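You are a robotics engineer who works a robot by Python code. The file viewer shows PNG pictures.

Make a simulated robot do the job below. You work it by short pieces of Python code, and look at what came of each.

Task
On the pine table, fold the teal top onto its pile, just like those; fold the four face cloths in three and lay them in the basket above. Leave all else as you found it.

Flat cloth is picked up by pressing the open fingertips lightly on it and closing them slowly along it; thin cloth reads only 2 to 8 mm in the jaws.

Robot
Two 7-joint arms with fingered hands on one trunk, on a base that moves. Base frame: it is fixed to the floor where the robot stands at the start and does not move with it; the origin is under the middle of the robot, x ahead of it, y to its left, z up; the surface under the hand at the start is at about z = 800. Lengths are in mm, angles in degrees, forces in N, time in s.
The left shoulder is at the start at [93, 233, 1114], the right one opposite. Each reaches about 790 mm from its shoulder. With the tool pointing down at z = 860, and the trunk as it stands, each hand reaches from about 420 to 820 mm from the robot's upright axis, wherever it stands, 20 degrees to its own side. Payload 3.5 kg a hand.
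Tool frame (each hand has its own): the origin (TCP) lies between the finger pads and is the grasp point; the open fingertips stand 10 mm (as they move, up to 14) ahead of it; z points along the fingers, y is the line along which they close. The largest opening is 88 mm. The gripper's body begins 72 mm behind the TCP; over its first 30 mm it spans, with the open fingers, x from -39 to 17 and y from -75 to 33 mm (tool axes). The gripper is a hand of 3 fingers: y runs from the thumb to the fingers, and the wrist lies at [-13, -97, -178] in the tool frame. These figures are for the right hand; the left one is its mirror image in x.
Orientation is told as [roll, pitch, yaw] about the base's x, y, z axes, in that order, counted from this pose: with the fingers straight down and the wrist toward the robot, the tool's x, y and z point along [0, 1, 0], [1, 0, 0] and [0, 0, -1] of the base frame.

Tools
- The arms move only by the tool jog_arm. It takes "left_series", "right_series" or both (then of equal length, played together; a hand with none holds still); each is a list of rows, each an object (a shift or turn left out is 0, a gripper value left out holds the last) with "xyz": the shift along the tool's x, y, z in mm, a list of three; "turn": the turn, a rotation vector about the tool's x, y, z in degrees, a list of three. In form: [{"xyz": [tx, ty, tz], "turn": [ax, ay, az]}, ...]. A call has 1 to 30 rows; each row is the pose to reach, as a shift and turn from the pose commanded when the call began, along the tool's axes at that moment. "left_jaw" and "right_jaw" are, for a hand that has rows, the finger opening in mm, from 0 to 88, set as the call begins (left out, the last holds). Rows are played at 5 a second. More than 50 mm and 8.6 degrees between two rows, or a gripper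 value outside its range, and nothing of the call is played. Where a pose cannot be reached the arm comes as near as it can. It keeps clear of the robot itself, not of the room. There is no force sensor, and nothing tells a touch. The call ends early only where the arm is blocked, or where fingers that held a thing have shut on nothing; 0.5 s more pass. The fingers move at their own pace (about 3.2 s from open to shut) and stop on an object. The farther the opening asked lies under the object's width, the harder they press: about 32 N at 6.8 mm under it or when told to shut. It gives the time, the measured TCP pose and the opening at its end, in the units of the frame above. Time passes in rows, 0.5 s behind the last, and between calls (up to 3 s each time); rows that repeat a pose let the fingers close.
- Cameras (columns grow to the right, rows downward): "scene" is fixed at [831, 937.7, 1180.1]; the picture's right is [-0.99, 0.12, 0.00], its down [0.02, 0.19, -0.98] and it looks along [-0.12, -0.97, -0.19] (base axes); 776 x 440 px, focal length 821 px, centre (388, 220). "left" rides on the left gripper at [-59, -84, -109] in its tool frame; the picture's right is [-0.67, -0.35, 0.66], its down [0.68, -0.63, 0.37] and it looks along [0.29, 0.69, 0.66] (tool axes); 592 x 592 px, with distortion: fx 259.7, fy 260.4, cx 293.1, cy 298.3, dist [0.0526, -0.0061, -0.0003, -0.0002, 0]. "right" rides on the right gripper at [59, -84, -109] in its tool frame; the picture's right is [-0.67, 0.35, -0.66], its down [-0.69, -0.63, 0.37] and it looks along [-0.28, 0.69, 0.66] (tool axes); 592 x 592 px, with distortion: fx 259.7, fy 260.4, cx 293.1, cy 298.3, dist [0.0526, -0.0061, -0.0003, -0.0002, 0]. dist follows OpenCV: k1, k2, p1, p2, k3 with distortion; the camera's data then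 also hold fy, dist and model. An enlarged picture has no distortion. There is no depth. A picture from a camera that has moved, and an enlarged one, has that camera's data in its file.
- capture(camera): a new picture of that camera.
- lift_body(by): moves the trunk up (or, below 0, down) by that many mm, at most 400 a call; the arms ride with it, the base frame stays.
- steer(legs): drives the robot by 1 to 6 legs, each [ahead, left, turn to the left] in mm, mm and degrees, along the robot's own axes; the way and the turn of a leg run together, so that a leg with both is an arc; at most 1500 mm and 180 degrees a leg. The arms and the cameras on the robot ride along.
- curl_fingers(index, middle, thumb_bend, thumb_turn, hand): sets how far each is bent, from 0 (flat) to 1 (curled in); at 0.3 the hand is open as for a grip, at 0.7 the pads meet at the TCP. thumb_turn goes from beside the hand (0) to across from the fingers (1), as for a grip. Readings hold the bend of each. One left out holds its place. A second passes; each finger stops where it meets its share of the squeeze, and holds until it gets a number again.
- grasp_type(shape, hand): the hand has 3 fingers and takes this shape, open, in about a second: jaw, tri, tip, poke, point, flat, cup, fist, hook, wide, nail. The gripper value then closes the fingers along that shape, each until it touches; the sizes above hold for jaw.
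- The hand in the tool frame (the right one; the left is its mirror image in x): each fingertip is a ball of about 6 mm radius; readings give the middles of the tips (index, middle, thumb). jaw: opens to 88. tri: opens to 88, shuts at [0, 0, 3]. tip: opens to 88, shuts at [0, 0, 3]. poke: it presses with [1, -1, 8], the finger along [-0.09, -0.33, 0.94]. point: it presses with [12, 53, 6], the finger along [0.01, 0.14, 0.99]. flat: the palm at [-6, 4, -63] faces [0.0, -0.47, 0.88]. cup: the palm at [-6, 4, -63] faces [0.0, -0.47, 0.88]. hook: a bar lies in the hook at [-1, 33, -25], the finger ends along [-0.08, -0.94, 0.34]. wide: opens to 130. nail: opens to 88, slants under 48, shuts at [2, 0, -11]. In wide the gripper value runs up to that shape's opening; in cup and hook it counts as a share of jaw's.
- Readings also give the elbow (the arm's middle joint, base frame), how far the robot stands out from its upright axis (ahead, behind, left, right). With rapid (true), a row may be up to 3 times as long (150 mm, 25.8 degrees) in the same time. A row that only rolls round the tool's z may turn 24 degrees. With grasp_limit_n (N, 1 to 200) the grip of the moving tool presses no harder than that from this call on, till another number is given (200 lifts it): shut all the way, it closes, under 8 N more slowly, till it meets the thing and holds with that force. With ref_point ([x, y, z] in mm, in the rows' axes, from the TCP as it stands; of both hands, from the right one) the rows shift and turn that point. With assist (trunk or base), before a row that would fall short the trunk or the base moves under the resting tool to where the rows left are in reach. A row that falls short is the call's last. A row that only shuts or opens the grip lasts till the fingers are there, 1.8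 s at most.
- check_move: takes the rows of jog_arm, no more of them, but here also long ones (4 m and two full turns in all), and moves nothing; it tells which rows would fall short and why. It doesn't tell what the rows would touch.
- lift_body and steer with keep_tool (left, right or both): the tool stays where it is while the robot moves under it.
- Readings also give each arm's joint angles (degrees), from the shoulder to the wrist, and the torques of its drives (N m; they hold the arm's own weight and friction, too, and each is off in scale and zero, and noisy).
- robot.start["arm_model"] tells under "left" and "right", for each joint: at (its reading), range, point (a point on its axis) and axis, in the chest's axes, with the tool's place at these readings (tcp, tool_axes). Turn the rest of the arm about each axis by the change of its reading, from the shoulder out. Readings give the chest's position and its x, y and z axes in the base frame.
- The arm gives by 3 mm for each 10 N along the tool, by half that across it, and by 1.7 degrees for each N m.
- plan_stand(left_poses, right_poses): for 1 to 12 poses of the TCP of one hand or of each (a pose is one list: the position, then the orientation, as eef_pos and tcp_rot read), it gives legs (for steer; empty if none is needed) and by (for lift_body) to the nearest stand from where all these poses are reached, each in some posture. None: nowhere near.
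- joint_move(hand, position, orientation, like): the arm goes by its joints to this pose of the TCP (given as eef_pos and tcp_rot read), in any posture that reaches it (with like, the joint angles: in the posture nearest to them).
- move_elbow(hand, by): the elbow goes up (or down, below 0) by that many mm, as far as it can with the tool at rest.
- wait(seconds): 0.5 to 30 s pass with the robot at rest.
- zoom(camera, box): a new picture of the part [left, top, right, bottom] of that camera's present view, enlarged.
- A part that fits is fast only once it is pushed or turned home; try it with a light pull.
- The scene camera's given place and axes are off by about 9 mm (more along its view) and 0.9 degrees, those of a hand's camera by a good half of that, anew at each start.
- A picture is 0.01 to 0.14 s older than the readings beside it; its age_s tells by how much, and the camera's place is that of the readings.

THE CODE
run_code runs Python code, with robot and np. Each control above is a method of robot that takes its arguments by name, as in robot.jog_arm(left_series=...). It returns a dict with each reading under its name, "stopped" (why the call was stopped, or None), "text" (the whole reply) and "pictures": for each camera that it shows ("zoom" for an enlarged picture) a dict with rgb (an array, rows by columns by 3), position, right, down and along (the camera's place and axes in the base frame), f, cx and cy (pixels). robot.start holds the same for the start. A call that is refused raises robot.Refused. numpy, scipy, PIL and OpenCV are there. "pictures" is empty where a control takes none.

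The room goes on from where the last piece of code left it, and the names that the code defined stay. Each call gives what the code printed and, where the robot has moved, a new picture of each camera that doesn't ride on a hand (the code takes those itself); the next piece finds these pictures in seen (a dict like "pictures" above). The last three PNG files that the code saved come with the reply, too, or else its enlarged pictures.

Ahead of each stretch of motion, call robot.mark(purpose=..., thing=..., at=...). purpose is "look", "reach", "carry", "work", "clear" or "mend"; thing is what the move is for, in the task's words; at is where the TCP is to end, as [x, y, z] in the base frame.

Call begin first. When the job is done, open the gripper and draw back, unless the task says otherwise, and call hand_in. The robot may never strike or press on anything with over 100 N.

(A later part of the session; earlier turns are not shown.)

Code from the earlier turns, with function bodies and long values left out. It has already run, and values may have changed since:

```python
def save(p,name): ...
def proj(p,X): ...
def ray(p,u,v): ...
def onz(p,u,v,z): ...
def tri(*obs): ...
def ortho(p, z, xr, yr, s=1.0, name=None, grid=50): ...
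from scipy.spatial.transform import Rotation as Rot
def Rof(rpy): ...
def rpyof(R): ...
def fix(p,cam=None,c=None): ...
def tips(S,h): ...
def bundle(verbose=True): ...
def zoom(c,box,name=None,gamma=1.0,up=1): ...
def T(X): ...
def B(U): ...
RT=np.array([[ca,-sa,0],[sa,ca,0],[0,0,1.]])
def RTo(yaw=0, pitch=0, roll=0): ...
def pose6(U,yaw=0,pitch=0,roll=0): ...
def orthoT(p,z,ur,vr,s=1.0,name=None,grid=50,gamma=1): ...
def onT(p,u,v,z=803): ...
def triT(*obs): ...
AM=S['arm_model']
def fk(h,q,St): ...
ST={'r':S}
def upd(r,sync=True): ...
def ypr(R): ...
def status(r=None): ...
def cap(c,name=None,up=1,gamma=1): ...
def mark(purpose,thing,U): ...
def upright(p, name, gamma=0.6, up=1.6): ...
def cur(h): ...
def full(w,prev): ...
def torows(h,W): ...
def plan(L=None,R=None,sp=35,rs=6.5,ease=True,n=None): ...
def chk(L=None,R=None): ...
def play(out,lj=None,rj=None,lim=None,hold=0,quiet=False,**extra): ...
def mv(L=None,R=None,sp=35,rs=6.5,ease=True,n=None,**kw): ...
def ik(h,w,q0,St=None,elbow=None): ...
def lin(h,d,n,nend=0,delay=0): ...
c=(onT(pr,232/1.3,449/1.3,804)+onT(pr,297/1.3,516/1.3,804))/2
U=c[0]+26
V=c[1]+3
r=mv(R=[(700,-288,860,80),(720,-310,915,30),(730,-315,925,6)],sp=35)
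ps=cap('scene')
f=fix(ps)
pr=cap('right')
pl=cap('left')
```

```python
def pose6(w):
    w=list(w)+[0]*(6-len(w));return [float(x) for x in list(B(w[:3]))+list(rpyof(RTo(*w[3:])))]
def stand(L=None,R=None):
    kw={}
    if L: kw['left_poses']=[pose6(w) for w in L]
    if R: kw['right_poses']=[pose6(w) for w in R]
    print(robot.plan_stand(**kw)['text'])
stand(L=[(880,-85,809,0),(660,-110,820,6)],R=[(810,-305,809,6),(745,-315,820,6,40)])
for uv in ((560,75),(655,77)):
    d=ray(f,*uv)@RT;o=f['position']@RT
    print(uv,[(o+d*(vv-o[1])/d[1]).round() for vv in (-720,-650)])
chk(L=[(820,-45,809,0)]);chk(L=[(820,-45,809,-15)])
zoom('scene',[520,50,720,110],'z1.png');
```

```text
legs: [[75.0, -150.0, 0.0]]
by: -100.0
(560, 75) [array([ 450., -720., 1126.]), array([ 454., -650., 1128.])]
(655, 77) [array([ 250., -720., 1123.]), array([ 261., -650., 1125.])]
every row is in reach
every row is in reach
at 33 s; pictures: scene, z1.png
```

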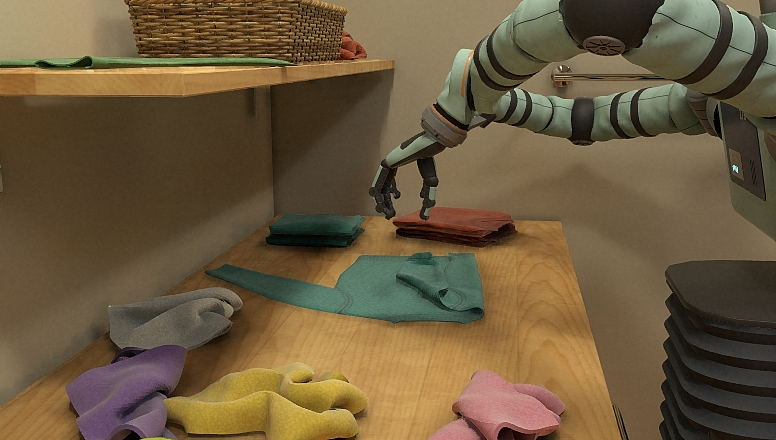

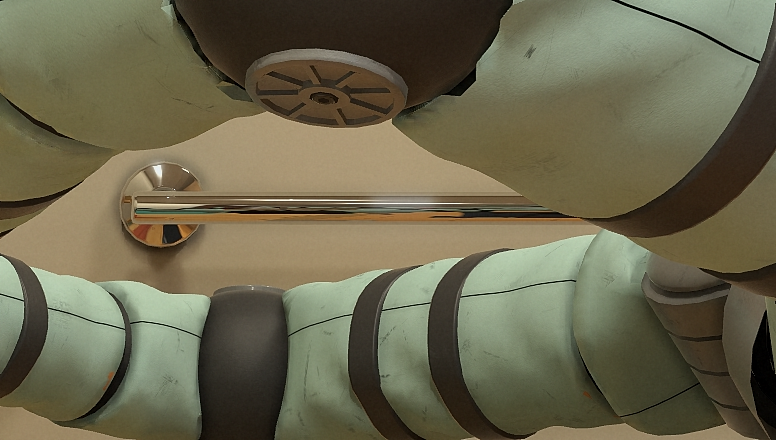

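```python
mark('reach','teal top: far sleeve and hem corner',[878,-82,845])
r=robot.steer(legs=[[60,-45,0.4]]);upd(r);status()
chk(L=[(878,-82,808,0),(780,-95,900),(660,-110,820,6)],R=[(812,-308,808,6),(750,-315,820,6,40)])
r=mv(L=[(850,-65,890,-2),(878,-82,845,0)],R=[(805,-320,880,6),(812,-308,845,6)],lj=45,rj=34,sp=35)
pr=cap('right','r.png',1.3);pl=cap('left','l.png',1.3)
orthoT(pr,804,(640,1000),(-420,0),2,'o1.png');
```

```text
t 34.6 stopped None base [ 171.4 -104.7] -0.2 chest [ 207.1 -105.3 1099.8] bow 11.7 travel [-180.0, 275.0] out [680.0, 250.0, 440.0, 520.0]
  left [749.1  -1.1 961.4] [-7.6 -0.   0. ] w 34.8 elbow [ 513.2  265.9 1222. ] q [ 116   59 -100  106   88  -67   94]
  right [ 791.2 -356.3  926.8] [ 6.3 -0.   0. ] w 33.9 elbow [ 470.2 -552.  1046. ] q [ 66  61 -40  97  83 -88  64]
Traceback (most recent call last):
  File "code27", line 4, in <module>
    chk(L=[(878,-82,808,0),(780,-95,900),(660,-110,820,6)],R=[(812,-308,808,6),(750,-315,820,6,40)])
    ~~~^^^^^^^^^^^^^^^^^^^^^^^^^^^^^^^^^^^^^^^^^^^^^^^^^^^^^^^^^^^^^^^^^^^^^^^^^^^^^^^^^^^^^^^^^^^^^
  File "code13", line 49, in chk
    t=robot.check_move(**kw)['text']
      ~~~~~~~~~~~~~~~~^^^^^^
Refused: give rows for one hand, or as many for the one as for the other
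at 35 s; pictures: scene
```

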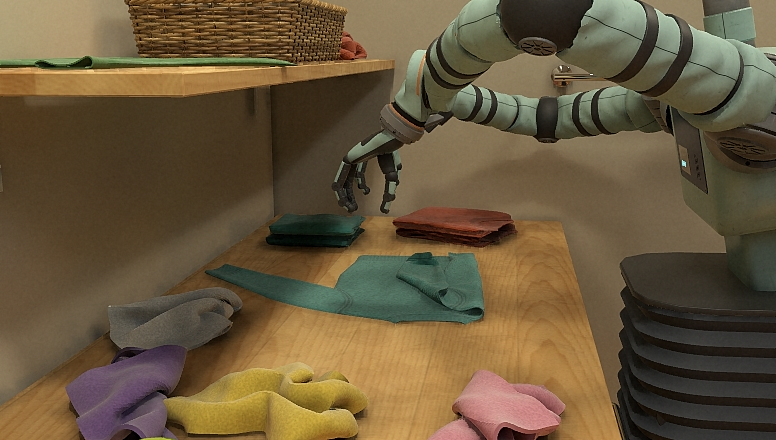

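```python
chk(L=[(878,-82,808,0),(780,-95,900),(660,-110,820,6)],R=[(812,-308,808,6),(785,-310,835,6,20),(750,-315,820,6,40)])
r=mv(L=[(845,-60,885,-2),(878,-82,845,0)],R=[(805,-320,880,6),(812,-308,845,6)],lj=45,rj=34,sp=35)
pr=cap('right','r.png',1.3);pl=cap('left','l.png',1.3)
orthoT(pr,804,(700,920),(-400,-150),3,'o1.png');
```

```text
every row is in reach
t 36.5 stopped None base [ 171.1 -104.6] -0.2 chest [ 207.3 -105.3 1099.8] bow 11.7 travel [-180.0, 275.0] out [760.0, 250.0, 300.0, 480.0]
  left [878.6 -82.3 844.6] [ 0.  -0.2 -0.2] w 43.5 elbow [ 568.3  112.9 1106. ] q [101  23 -97  51  87 -59  80]
  right [ 811.9 -307.4  845.2] [ 6.3 -0.   0. ] w 33.9 elbow [ 489.7 -509.4 1000. ] q [ 64  50 -45  89  69 -81  64]
at 36 s; pictures: scene, r.png, l.png, o1.png
```

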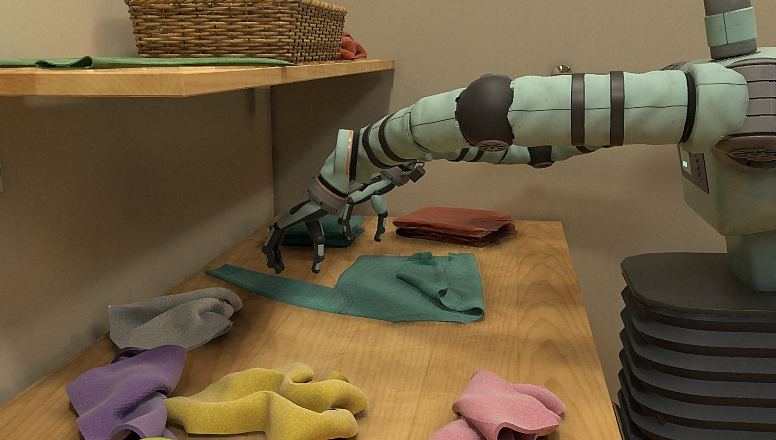

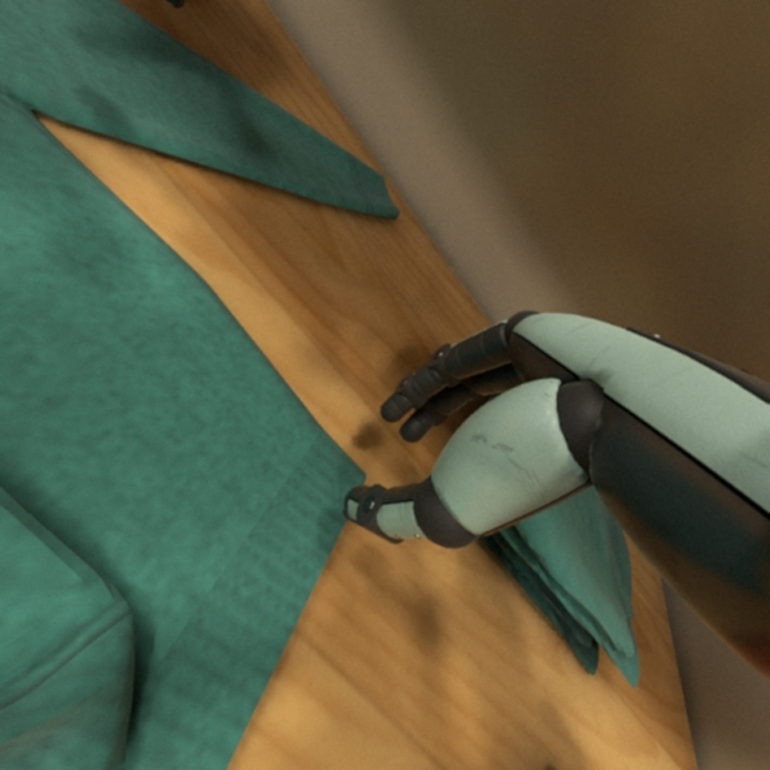

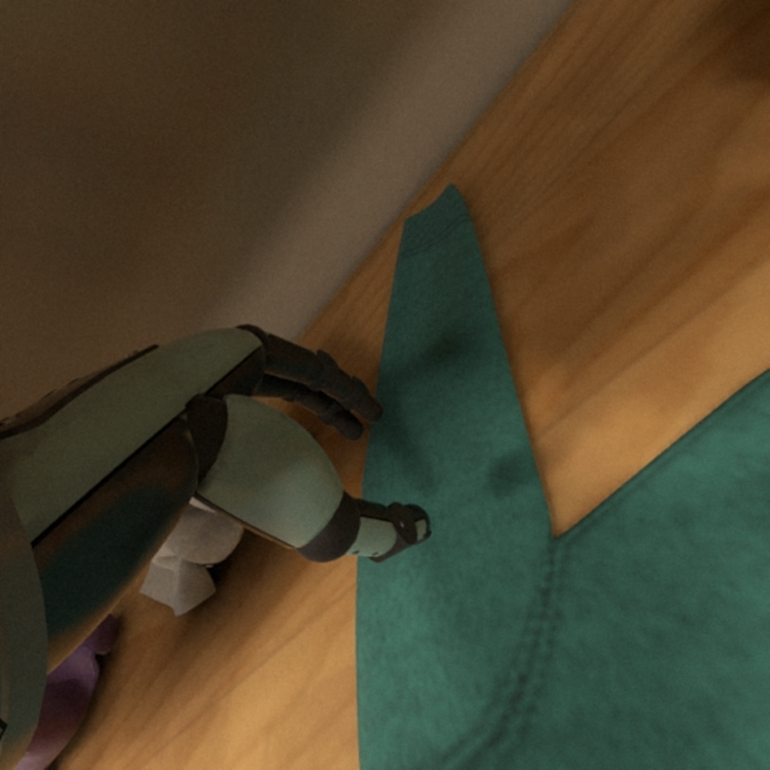

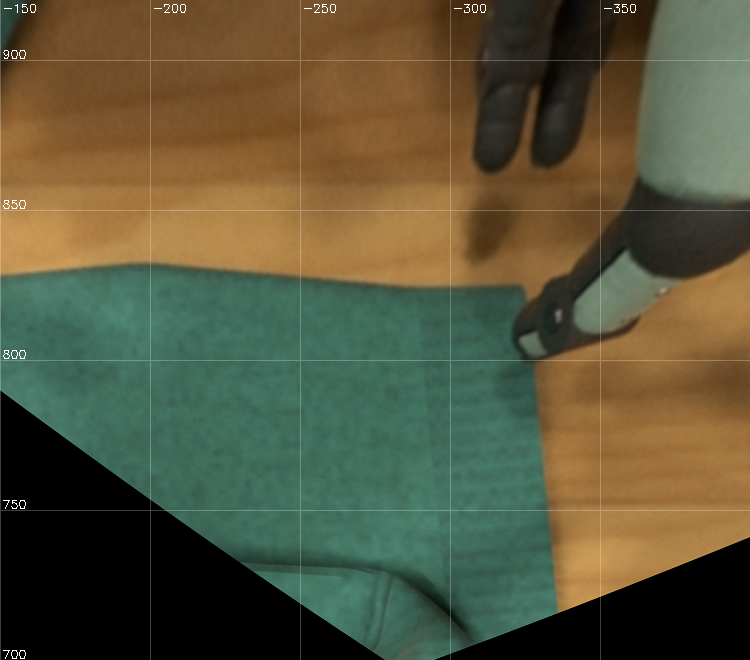

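```python
mv(L=[(878,-82,822),(878,-82,808.5)],R=[(814,-307,822),(814,-307,807.5)],sp=[16,6],quiet=True)
mark('work','teal top: pinch far sleeve and hem corner',[864,-82,809])
r=play({'left':lin('left',[-15,0,0],8,2),'right':lin('right',[-10,-1,0],6,4)},lj=0,rj=0)
print(r['left_fingertips'],r['right_fingertips'])
zr=zoom('right',[200,260,350,420],'z1.png',0.8,1.2)
zl=zoom('left',[230,280,390,450],'z2.png',0.8,1.2)
```

```text
t 40.3 stopped None base [ 171.1 -104.6] -0.2 chest [ 204.1 -105.2 1099.5] bow 11.6 travel [-180.0, 275.0] out [730.0, 250.0, 300.0, 480.0]
  left [862.4 -82.8 812. ] [-0.1  0.1  0.1] w 0.0 elbow [ 567.7  114.9 1094. ] q [ 100   23 -101   55   83  -56   85]
  right [ 803.3 -307.4  811.1] [ 6.3 -0.   0. ] w 0.0 elbow [ 482.4 -509.3  981. ] q [ 60  48 -46  89  64 -77  64]
[[-4.0, 2.6, 3.5], [9.0, 3.2, 4.0], [1.1, -8.9, 4.1]] [[4.7, -0.1, 4.0], [-9.6, 0.7, 3.0], [-0.6, -10.0, 3.6]]
at 41 s; pictures: scene, z1.png, z2.png
```

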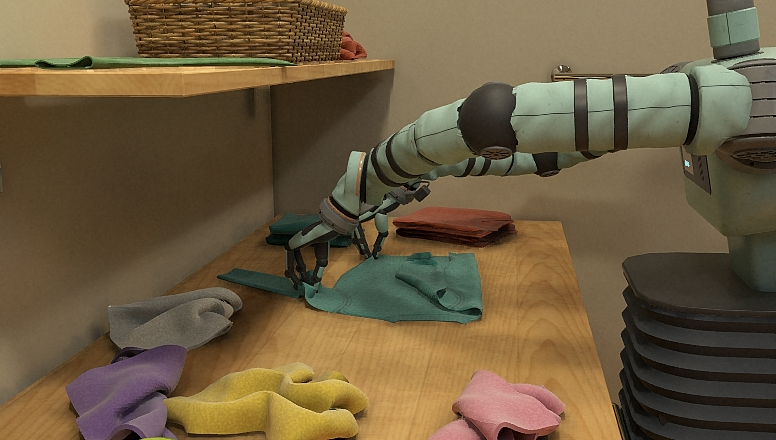

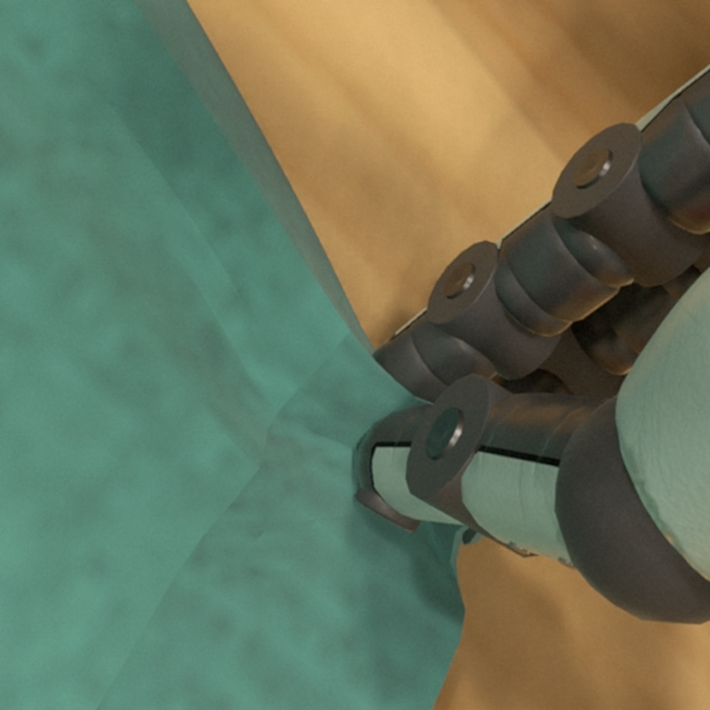

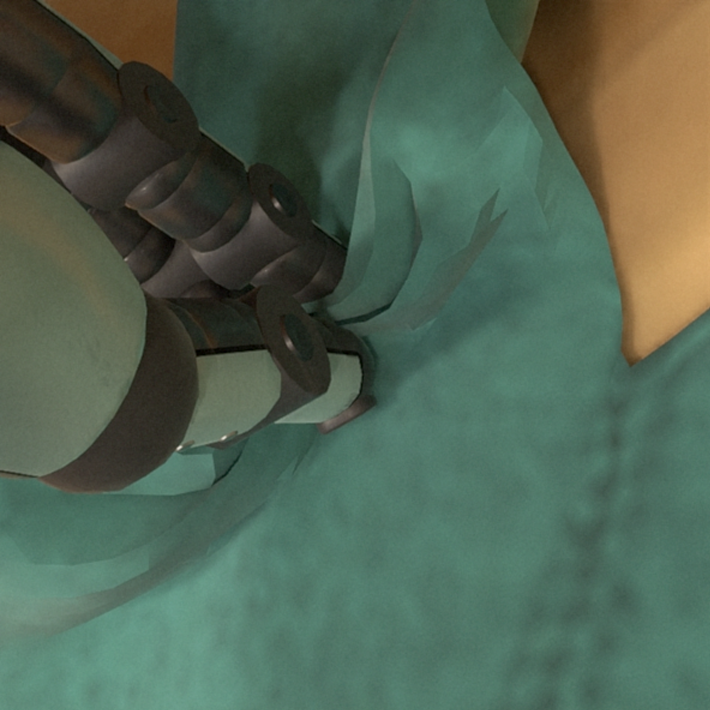

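```python
mark('work','teal top: fold far side in',[682,-100,832])
r=mv(L=[(845,-84,852,0),(808,-88,886,1),(755,-93,897,3),(712,-98,876,5),(688,-100,848,6),(682,-101,834,6)],
     R=[(798,-308,822,6,3),(789,-309,830,6,9),(776,-310,835,6,17),(763,-311,834,6,24),(754,-312,828,6,29),(750,-313,822,6,31)],sp=18)
pr=cap('right','r.png',1.3);pl=cap('left','l.png',1.3)
zs=zoom('scene',[270,200,500,335],'z3.png',0.8,1.4)
```

```text
t 44.5 stopped None base [ 171.1 -104.6] -0.2 chest [ 205.7 -105.3 1100.1] bow 11.6 travel [-180.0, 275.0] out [600.0, 250.0, 310.0, 530.0]
  left [ 681.6 -101.2  834.3] [ 5.7 -0.3 -0.2] w 0.0 elbow [ 561.6  141.2 1174. ] q [ 113   32 -108  106   79  -80  141]
  right [ 749.4 -312.8  822.7] [ 6.  31.2  0. ] w 0.0 elbow [ 382.7 -558.2  926. ] q [ 35  53 -39 115  13 -62  84]
at 44 s; pictures: scene, r.png, l.png, z3.png
```

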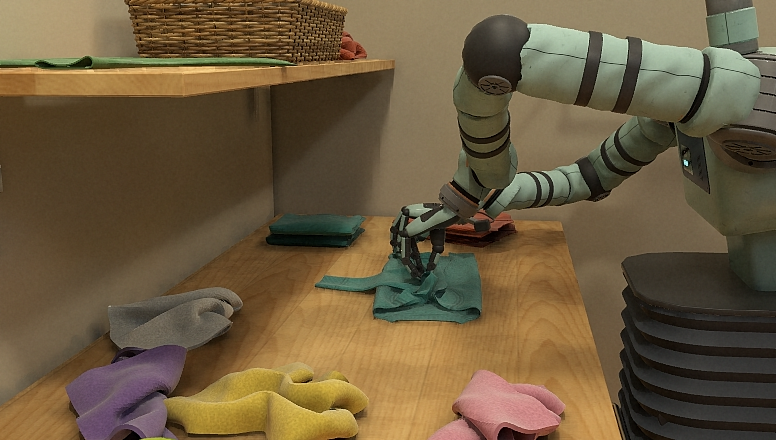

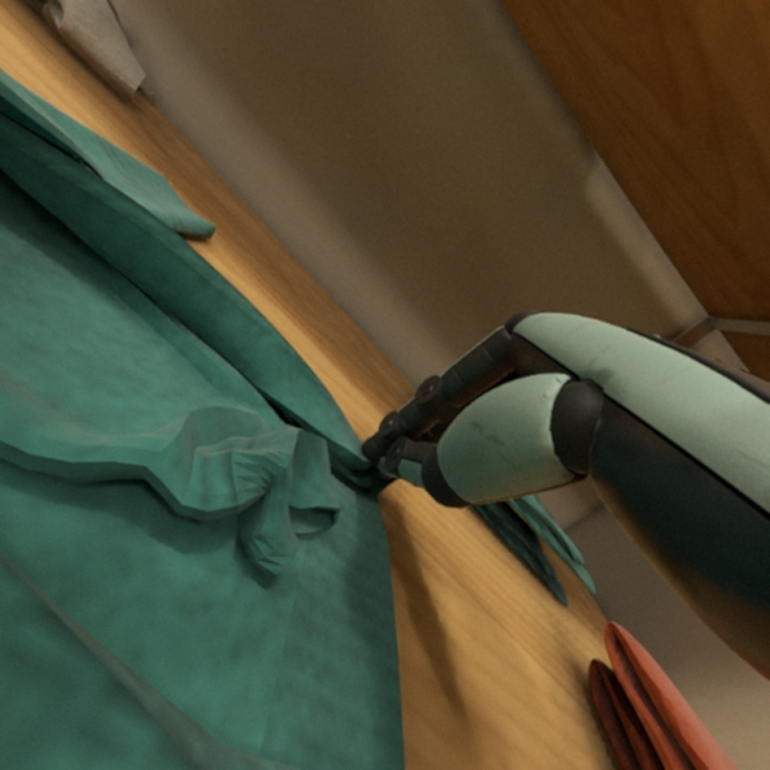

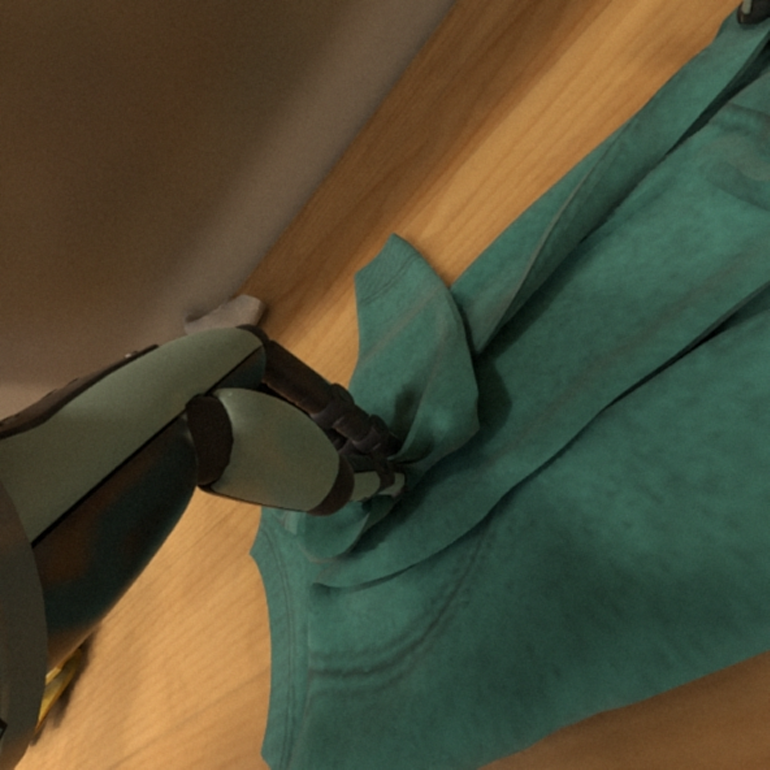

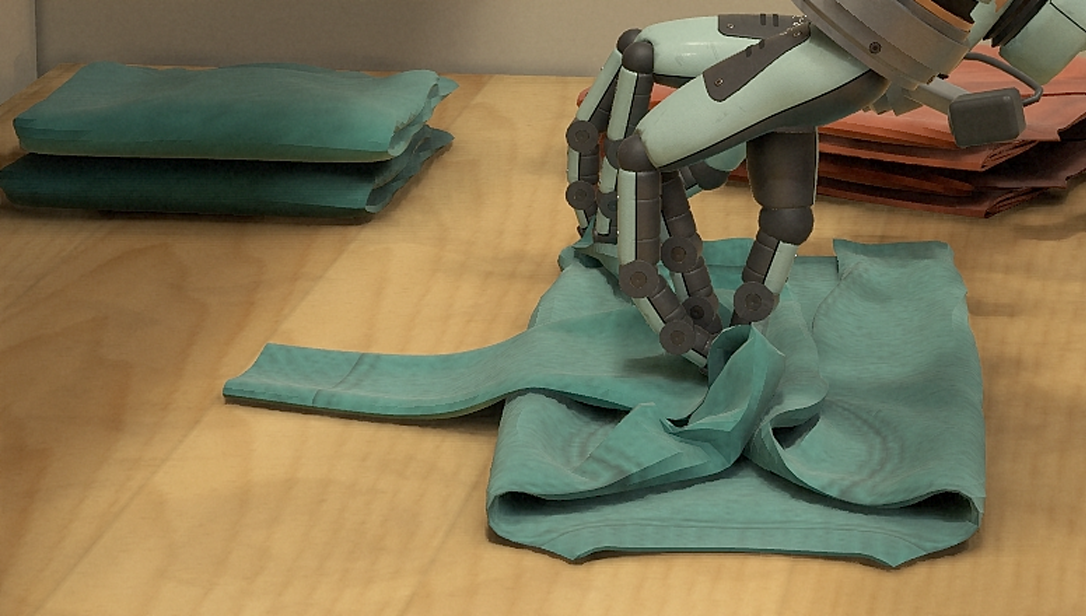

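```python
for uv,z in (((486,510),810),((985,510),810),((558,262),808),((950,252),808),((222,392),804),((268,345),804)): print(uv,onT(zs,uv[0]/1.4,uv[1]/1.4,z))
for uv,z in (((357,274),804),((394,233),804),((450,288),810),((640,108),810),((725,22),810),((770,652),808)): print(uv,onT(pl,uv[0]/1.3,uv[1]/1.3,z))
```

```text
(486, 510) [739.9  24.3 810. ]
(985, 510) [ 5.847e+02 -2.000e-01  8.100e+02]
(558, 262) [ 765.5 -299.3  808. ]
(950, 252) [ 611.5 -340.5  808. ]
(222, 392) [ 857.8 -111.6  804. ]
(268, 345) [ 855.5 -174.7  804. ]
(357, 274) [ 863.2 -119.5  804. ]
(394, 233) [ 863.6 -162.6  804. ]
(450, 288) [ 762.  -168.5  810. ]
(640, 108) [ 762.5 -277.1  810. ]
(725, 22) [ 765.1 -313.   810. ]
(770, 652) [ 590.8 -168.7  808. ]
at 44 s; pictures: none, as the robot has not moved
```

```python
mark('clear','teal top: far flap',[640,-400,930])
play({'left':lin('left',[-4,0,7],5),'right':lin('right',[-14,0,14,0,0],5)},lj=34,rj=30,quiet=True)
mark('reach','teal top: far cuff',[836,-137,850])
r=mv(L=[(700,-104,880,3),(790,-125,885,-6),(836,-137,850,-12)],R=[(715,-325,880,10,20),(665,-375,920,18,8),(640,-400,935,22,0)],sp=35)
pr=cap('right','r.png',1.3);pl=cap('left','l.png',1.3)
orthoT(pl,806,(560,920),(-380,60),2,'o1.png');
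```

```text
off left 71.7
off right 57.1
left joints allow a turn about the tool's z of: [110.0, -80.0]
right joints allow a turn about the tool's z of: [60.0, -280.0]
stopped in row 6 (right hand): the arm was blocked; the commanded pose is now the measured one
t 48.9 stopped stopped in row 6 (right hand): the arm was blocked; the commanded pose is now the measured one base [ 171.2 -104.9] -0.2 chest [ 206.1 -106.  1099.7] bow 11.7 travel [-180.0, 275.0] out [660.0, 250.0, 320.0, 590.0]
  left [ 774.3 -121.7  883.2] [-4.5 -0.6  0. ] w 34.8 elbow [ 563.   143.6 1167. ] q [ 110   32 -100   85   84  -68  104]
  right [ 670.1 -355.8  914.9] [16.7 10.4  1.4] w 31.9 elbow [ 361.3 -624.1 1062. ] q [ 41  81 -29 130  70 -66  66]
Traceback (most recent call last):
  File "code32", line 5, in <module>
    r=mv(L=[(700,-104,880,3),(790,-125,885,-6),(836,-137,850,-12)],R=[(715,-325,880,10,20),(665,-375,920,18,8),(640,-400,935,22,0)],sp=35)
  File "code13", line 75, in mv
    return play(plan(L,R,sp,rs,ease,n),**kw)
  File "code13", line 71, in play
    status();raise RuntimeError('move ended short')
             ^^^^^^^^^^^^^^^^^^^^^^^^^^^^^^^^^^^^^^
RuntimeError: move ended short
at 49 s; pictures: scene
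```

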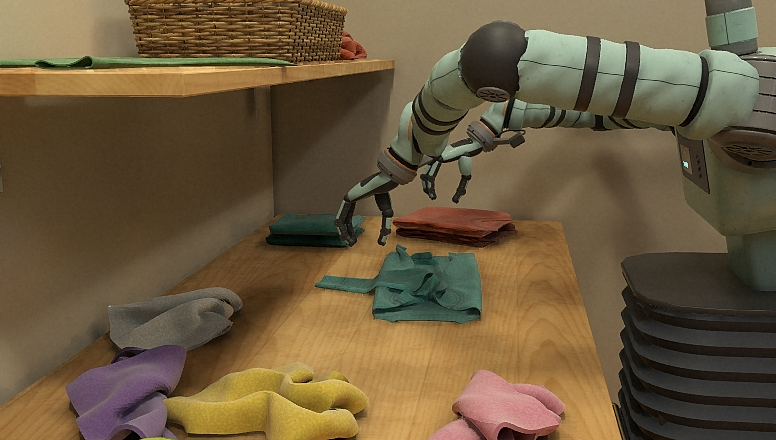

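```python
zoom('scene',[520,40,700,160],'z1.png')
print(ST['r']['right_joint torques'])
pr=cap('right','r.png',1.3);pl=cap('left','l.png',1.3)
j,t,A=fk('right',ST['r']['right_joint angles'],ST['r']);print(T(j))
```

```text
[8.17, 7.39, 5.6, 1.21, -0.1, 0.04, 0.29]
[[ 240.9 -278.1 1093. ]
 [ 254.2 -344.1 1094.9]
 [ 278.2 -430.6 1085. ]
 [ 361.9 -624.7 1061.5]
 [ 438.1 -566.5 1063.8]
 [ 549.7 -407.7 1074.5]
 [ 588.3 -395.1 1037.3]]
at 49 s; pictures: z1.png, r.png, l.png
```

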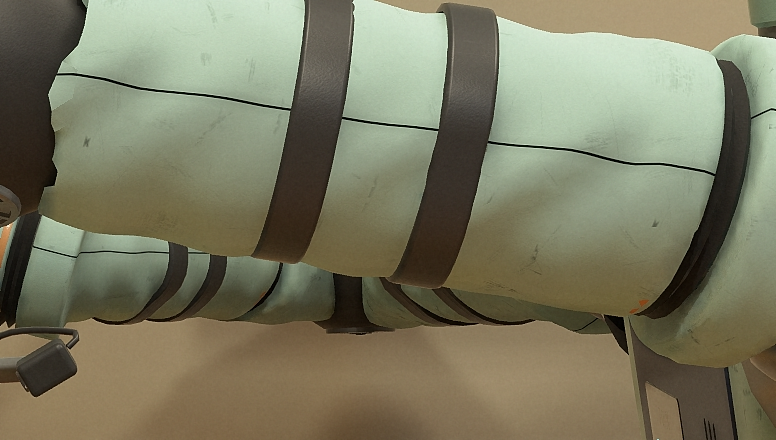

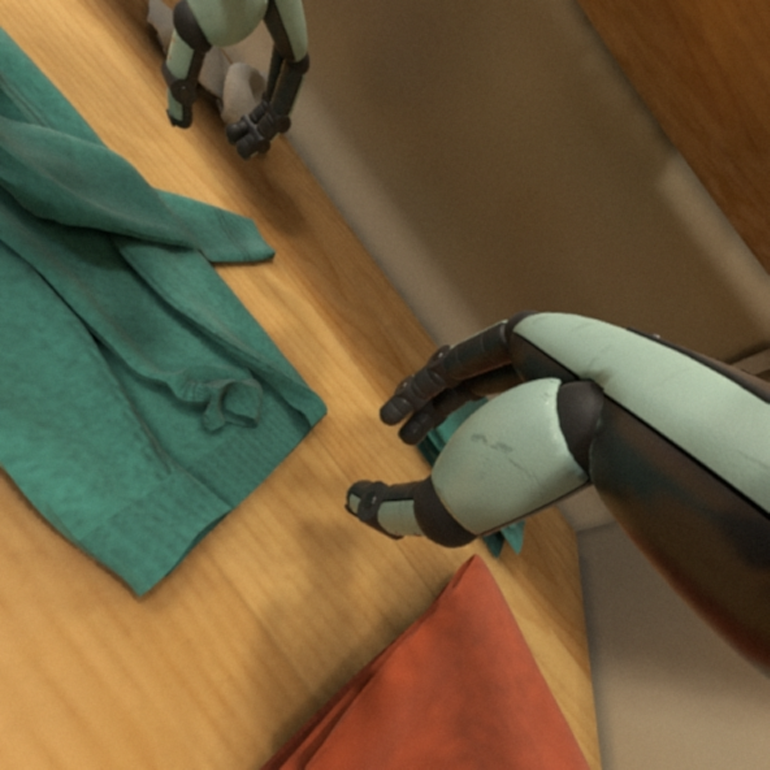

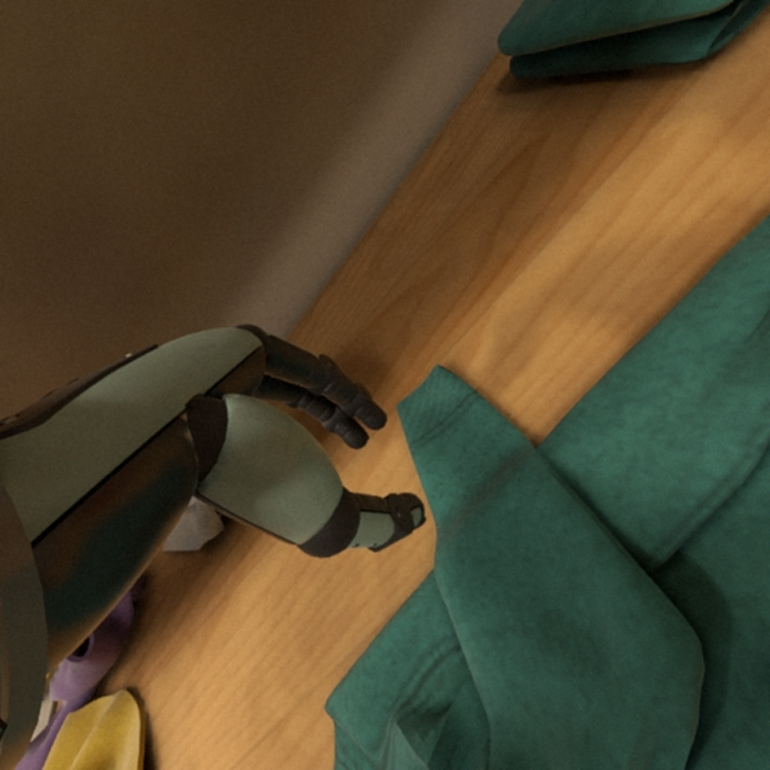

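```python
mark('mend','right elbow clear of the wall rail',[670,-356,915])
r=robot.move_elbow(hand='right',by=-110);upd(r);status()
zr=zoom('right',[120,250,280,400],'z1.png',0.8,1.4)
zs=zoom('scene',[350,230,490,330],'z2.png',0.8,1.4)
pr=cap('right');orthoT(pr,808,(560,900),(-380,-40),2.5,'o1.png');
```

```text
t 49.9 stopped None base [ 171.1 -104.6] -0.2 chest [ 206.1 -105.5 1099.8] bow 11.7 travel [-180.0, 275.0] out [660.0, 250.0, 320.0, 560.0]
  left [ 774.4 -121.2  883.5] [-4.5 -0.6  0. ] w 34.8 elbow [ 563.   143.6 1167. ] q [ 111   32 -100   85   84  -68  104]
  right [ 669.9 -355.7  914.7] [16.7 10.4  1.5] w 31.9 elbow [ 360.8 -588.   954. ] q [ 30  59  -7 129  76 -89  57]
at 50 s; pictures: scene, z1.png, z2.png, o1.png
```

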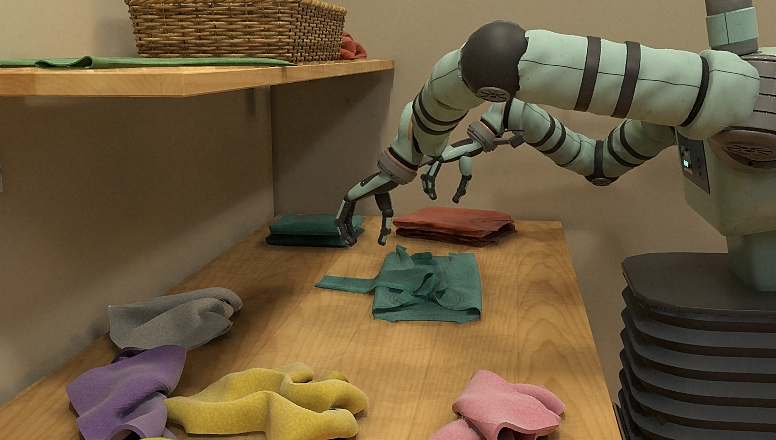

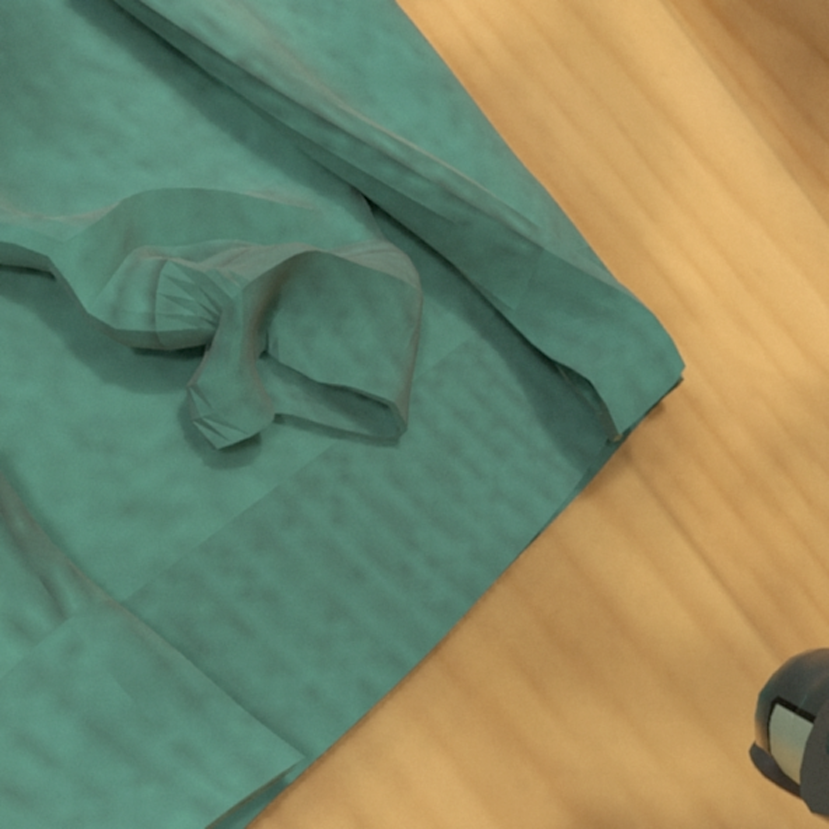

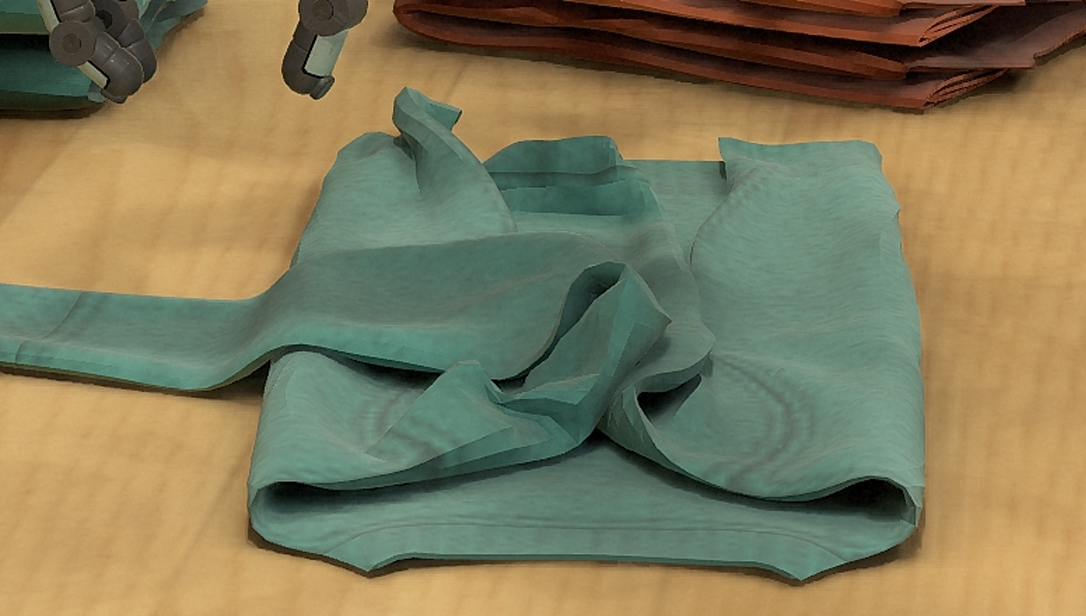

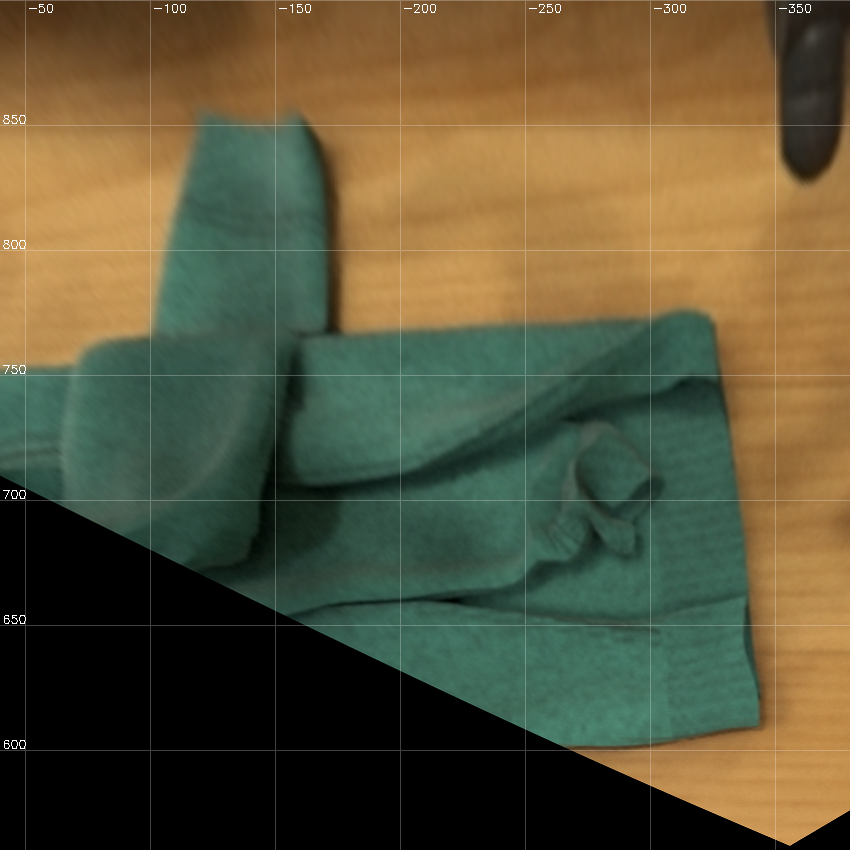

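```python
def jac(h,q,St):
    m=AM[h];pts_=np.array(m['point'],float);ax=np.array(m['axis'],float);tcp=np.array(m['tcp'],float);Ax=np.array(m['tool_axes'],float).T
    ax/=np.linalg.norm(ax,axis=1)[:,None]
    for i in range(7):
        Rj=Rot.from_rotvec(ax[i]*np.radians(q[i]-m['at'][i])).as_matrix();o=pts_[i].copy()
        pts_[i+1:]=(pts_[i+1:]-o)@Rj.T+o;ax[i+1:]=ax[i+1:]@Rj.T;tcp=Rj@(tcp-o)+o;Ax=Rj@Ax
    C=np.array(St['chest axes']).T;c=np.array(St['chest position'])
    pts_=pts_@C.T+c;ax=ax@C.T;tcp=C@tcp+c;Ax=C@Ax
    J=np.vstack([np.cross(ax,tcp-pts_).T,200*ax.T])
    return J,pts_,tcp,Ax
def boxd(X,lo,hi): return np.linalg.norm(np.maximum(np.maximum(np.array(lo)-X,X-np.array(hi)),0),axis=-1)
OBS={'wall':([-2000,-900,0],[1200,-715,2500]),'rail':([-300,-720,1112],[465,-640,1140]),'shelf':([820,-720,1141],[1090,485,1160]),'back':([1085,-900,0],[1300,3000,2500]),'table':([430,-720,700],[1090,492,800])}
def bodypts(h,j,w):
    j=j@RT;Rw=RT.T@RTo(*w[3:]);sx=1 if h=='right' else -1
    X=[];r=[]
    for a_,b_,r0,r1 in ((j[1],j[3],62,70),(j[3],j[5],62,45)):
        for s in np.linspace(0,1,6): X.append(a_+(b_-a_)*s);r.append(r0+(r1-r0)*s)
    for p_,rr in (([-13,-97,-178],48),([-10,-55,-122],42),([-5,-10,-85],26),([0,35,-60],15),([59,-84,-109],22)):
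        X.append(w[:3]+Rw@(np.array(p_)*[sx,1,1]));r.append(rr)
    return np.array(X),np.array(r)
def predict(out,verbose=True,St=None):
    St=St or ST['r'];worst=1e9
    for h,W in out.items():
        q=np.array(St[h+'_joint angles'],float);cl={k:1e9 for k in OBS};rg=np.array(AM[h]['range']);lim=1e9;emax=0
        for w in W:
            X=B(w[:3]);Rw=RTo(*w[3:])
            for it in range(6):
                J,j,t,A=jac(h,q,St)
                e=np.concatenate([X-t,200*Rot.from_matrix(Rw@A.T).as_rotvec()])
                q+=np.degrees(J.T@np.linalg.solve(J@J.T+25*np.eye(6),e))
            emax=max(emax,np.linalg.norm(e))
            Pn,rr=bodypts(h,j,w)
            for k,(lo,hi) in OBS.items(): cl[k]=min(cl[k],(boxd(Pn,lo,hi)-rr).min())
            lim=min(lim,(q-rg[:,0]).min(),(rg[:,1]-q).min())
        worst=min(worst,min(cl.values()))
        if verbose: print(h,'clear',{k:int(v) for k,v in cl.items() if v<120},'end elbow',T(j[3]).round(),'q',q.round().astype(int),'lim',int(lim),'err',round(emax))
    return worst
def go(L=None,R=None,sp=35,rs=6.5,ease=True,n=None,minclear=8,dry=False,**kw):
    out=plan(L,R,sp,rs,ease,n)
    w=predict(out)
    N=len(next(iter(out.values())));idx=np.unique(np.linspace(0,N-1,min(N,30)).round().astype(int))
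    t=robot.check_move(**{h+'_series':torows(h,W[idx]) for h,W in out.items()})['text']
    if 'every row is in reach' not in t:
        print('\n'.join(l for l in t.split('\n') if 'fingertips at' not in l))
        if not dry: raise RuntimeError('not in reach')
    if dry: return out
    if w<minclear: raise RuntimeError('too close')
    return play(out,**kw)
pl=cap('left')
c1,c2=onT(pl,397/1.3,405/1.3,804),onT(pl,439/1.3,365/1.3,804);print(c1,c2)
c=(c1+c2)/2
mark('work','teal top: smooth far hem corner',[715,-318,819])
r=go(L=[(c[0]-40,c[1]+8,868,-9),(c[0]-27,c[1]+5,835,-11),(c[0]-26,c[1]+5,815,-11),(c[0]-26,c[1]+5,808.5,-11)],
     R=[(760,-325,880,10,3,0),(782,-313,834,6,0,0),(760,-314,821,6),(718,-318,819,6)],rj=0,sp=[28,18,10,10])
zs=zoom('scene',[300,200,490,330],'z2.png',0.8,1.4)
```

```text
[ 861.  -116.6  804. ] [ 856.5 -161.6  804. ]
left clear {'shelf': 84, 'table': 53} end elbow [ 567.  101. 1088.] q [ 99  20 -98  57  81 -54  79] lim 43 err 0
right clear {'wall': 69, 'rail': 101, 'table': 48} end elbow [ 418. -526.  918.] q [ 41  46 -26 111  62 -96  68] lim 20 err 0
t 53.2 stopped None base [ 171.1 -104.6] -0.2 chest [ 205.4 -105.4 1099.6] bow 11.6 travel [-180.0, 275.0] out [720.0, 250.0, 300.0, 500.0]
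  left [ 833.  -134.5  812. ] [-11.   -0.3   0.1] w 34.8 elbow [ 566.9  106.4 1091. ] q [ 99  21 -97  59  80 -55  80]
  right [ 717.9 -318.5  819.4] [5.8 0.1 0.1] w 0.0 elbow [ 416.5 -526.2  918. ] q [ 41  46 -26 112  63 -97  69]
at 53 s; pictures: scene, z2.png
```

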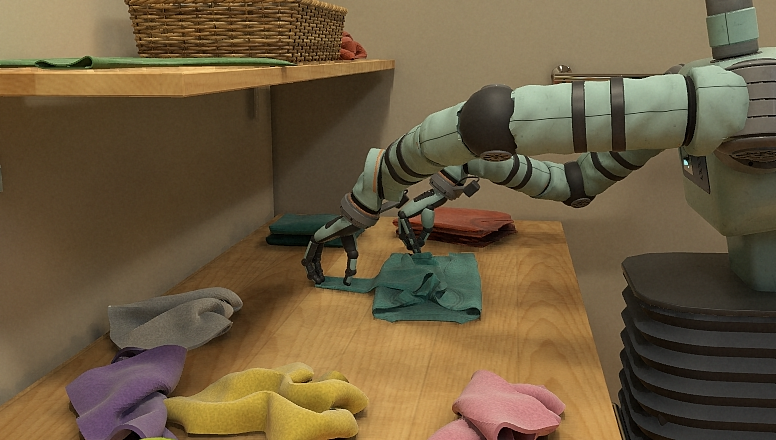

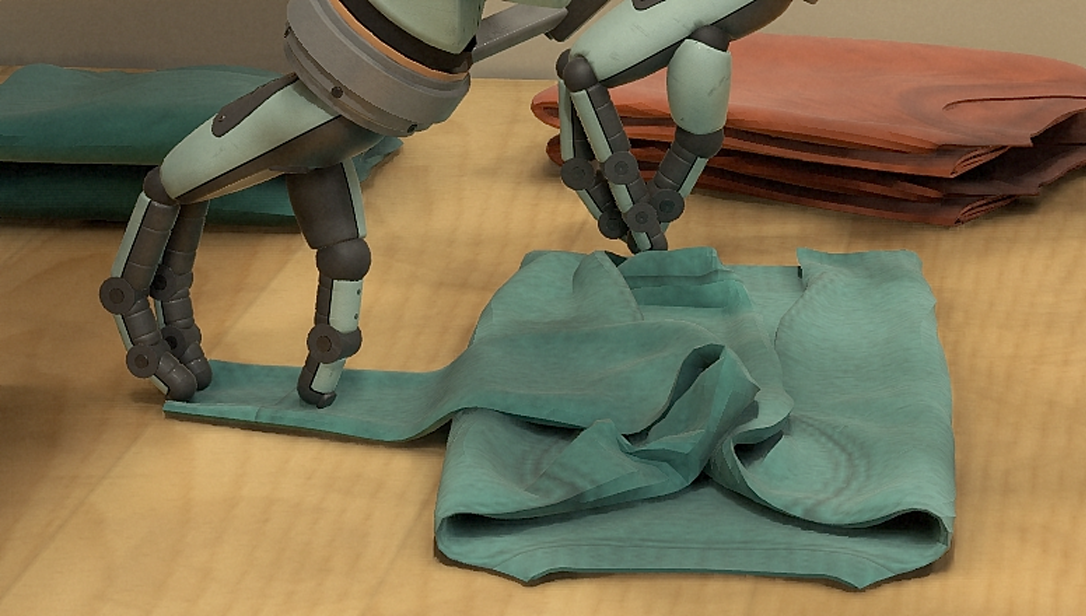

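```python
mark('work','teal top: pinch far cuff',[825,-133,809])
o=plan(R=[(712,-322,850,6),(650,-385,890,14,6)],n=9);o['left']=lin('left',[-8,1.5,0],6,3)
predict(o)
r=play(o,lj=0,lim=14);print(r['left_fingertips'])
mark('work','teal top: lay far sleeve along the back',[690,-268,830])
r=go(L=[(795,-150,870,-24),(715,-185,935,-50),(672,-220,928,-70),(678,-258,872,-82),(683,-272,836,-84)],sp=26)
pr=cap('right','r.png',1.3);pl=cap('left','l.png',1.3)
zs=zoom('scene',[350,230,490,330],'z2.png',0.8,1.4)
```

```text
right clear {'wall': 46, 'rail': 90, 'table': 52} end elbow [ 336. -599.  955.] q [ 24  61  -6 129  76 -90  57] lim 15 err 0
left clear {'table': 53} end elbow [ 567.  109. 1089.] q [ 99  21 -97  61  79 -55  81] lim 43 err 0
t 55.7 stopped None base [ 171.1 -104.6] -0.2 chest [ 205.2 -105.9 1099.3] bow 11.6 travel [-180.0, 275.0] out [690.0, 250.0, 300.0, 570.0]
  left [ 825.  -133.4  811.8] [-11.   -0.5   0.2] w 0.0 elbow [ 567.6  111.7 1094. ] q [100  22 -97  62  79 -56  83]
  right [ 650.1 -384.9  890.7] [14.2  6.3 -0.3] w 0.0 elbow [ 335.8 -598.9  955. ] q [ 24  61  -5 130  76 -91  58]
[[-6.1, 1.5, 4.4], [10.2, -0.4, 2.6], [0.3, -9.5, 2.5]]
left clear {'shelf': 90, 'table': 68} end elbow [ 560.   78. 1060.] q [ 94  14 -79  64 111 -54  -6] lim 37 err 0
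t 59.5 stopped None base [ 171.1 -104.6] -0.2 chest [ 205.8 -106.1 1100.3] bow 11.6 travel [-180.0, 275.0] out [570.0, 250.0, 300.0, 570.0]
  left [ 683.1 -272.4  835.7] [-83.7  -0.9  -0.1] w 0.0 elbow [ 560.4   80.8 1063. ] q [ 94  15 -79  66 109 -54  -4]
  right [ 650.2 -384.9  890.3] [14.1  6.1 -0.1] w 0.0 elbow [ 335.8 -598.9  955. ] q [ 24  61  -5 130  76 -91  58]
at 60 s; pictures: scene, r.png, l.png, z2.png
```

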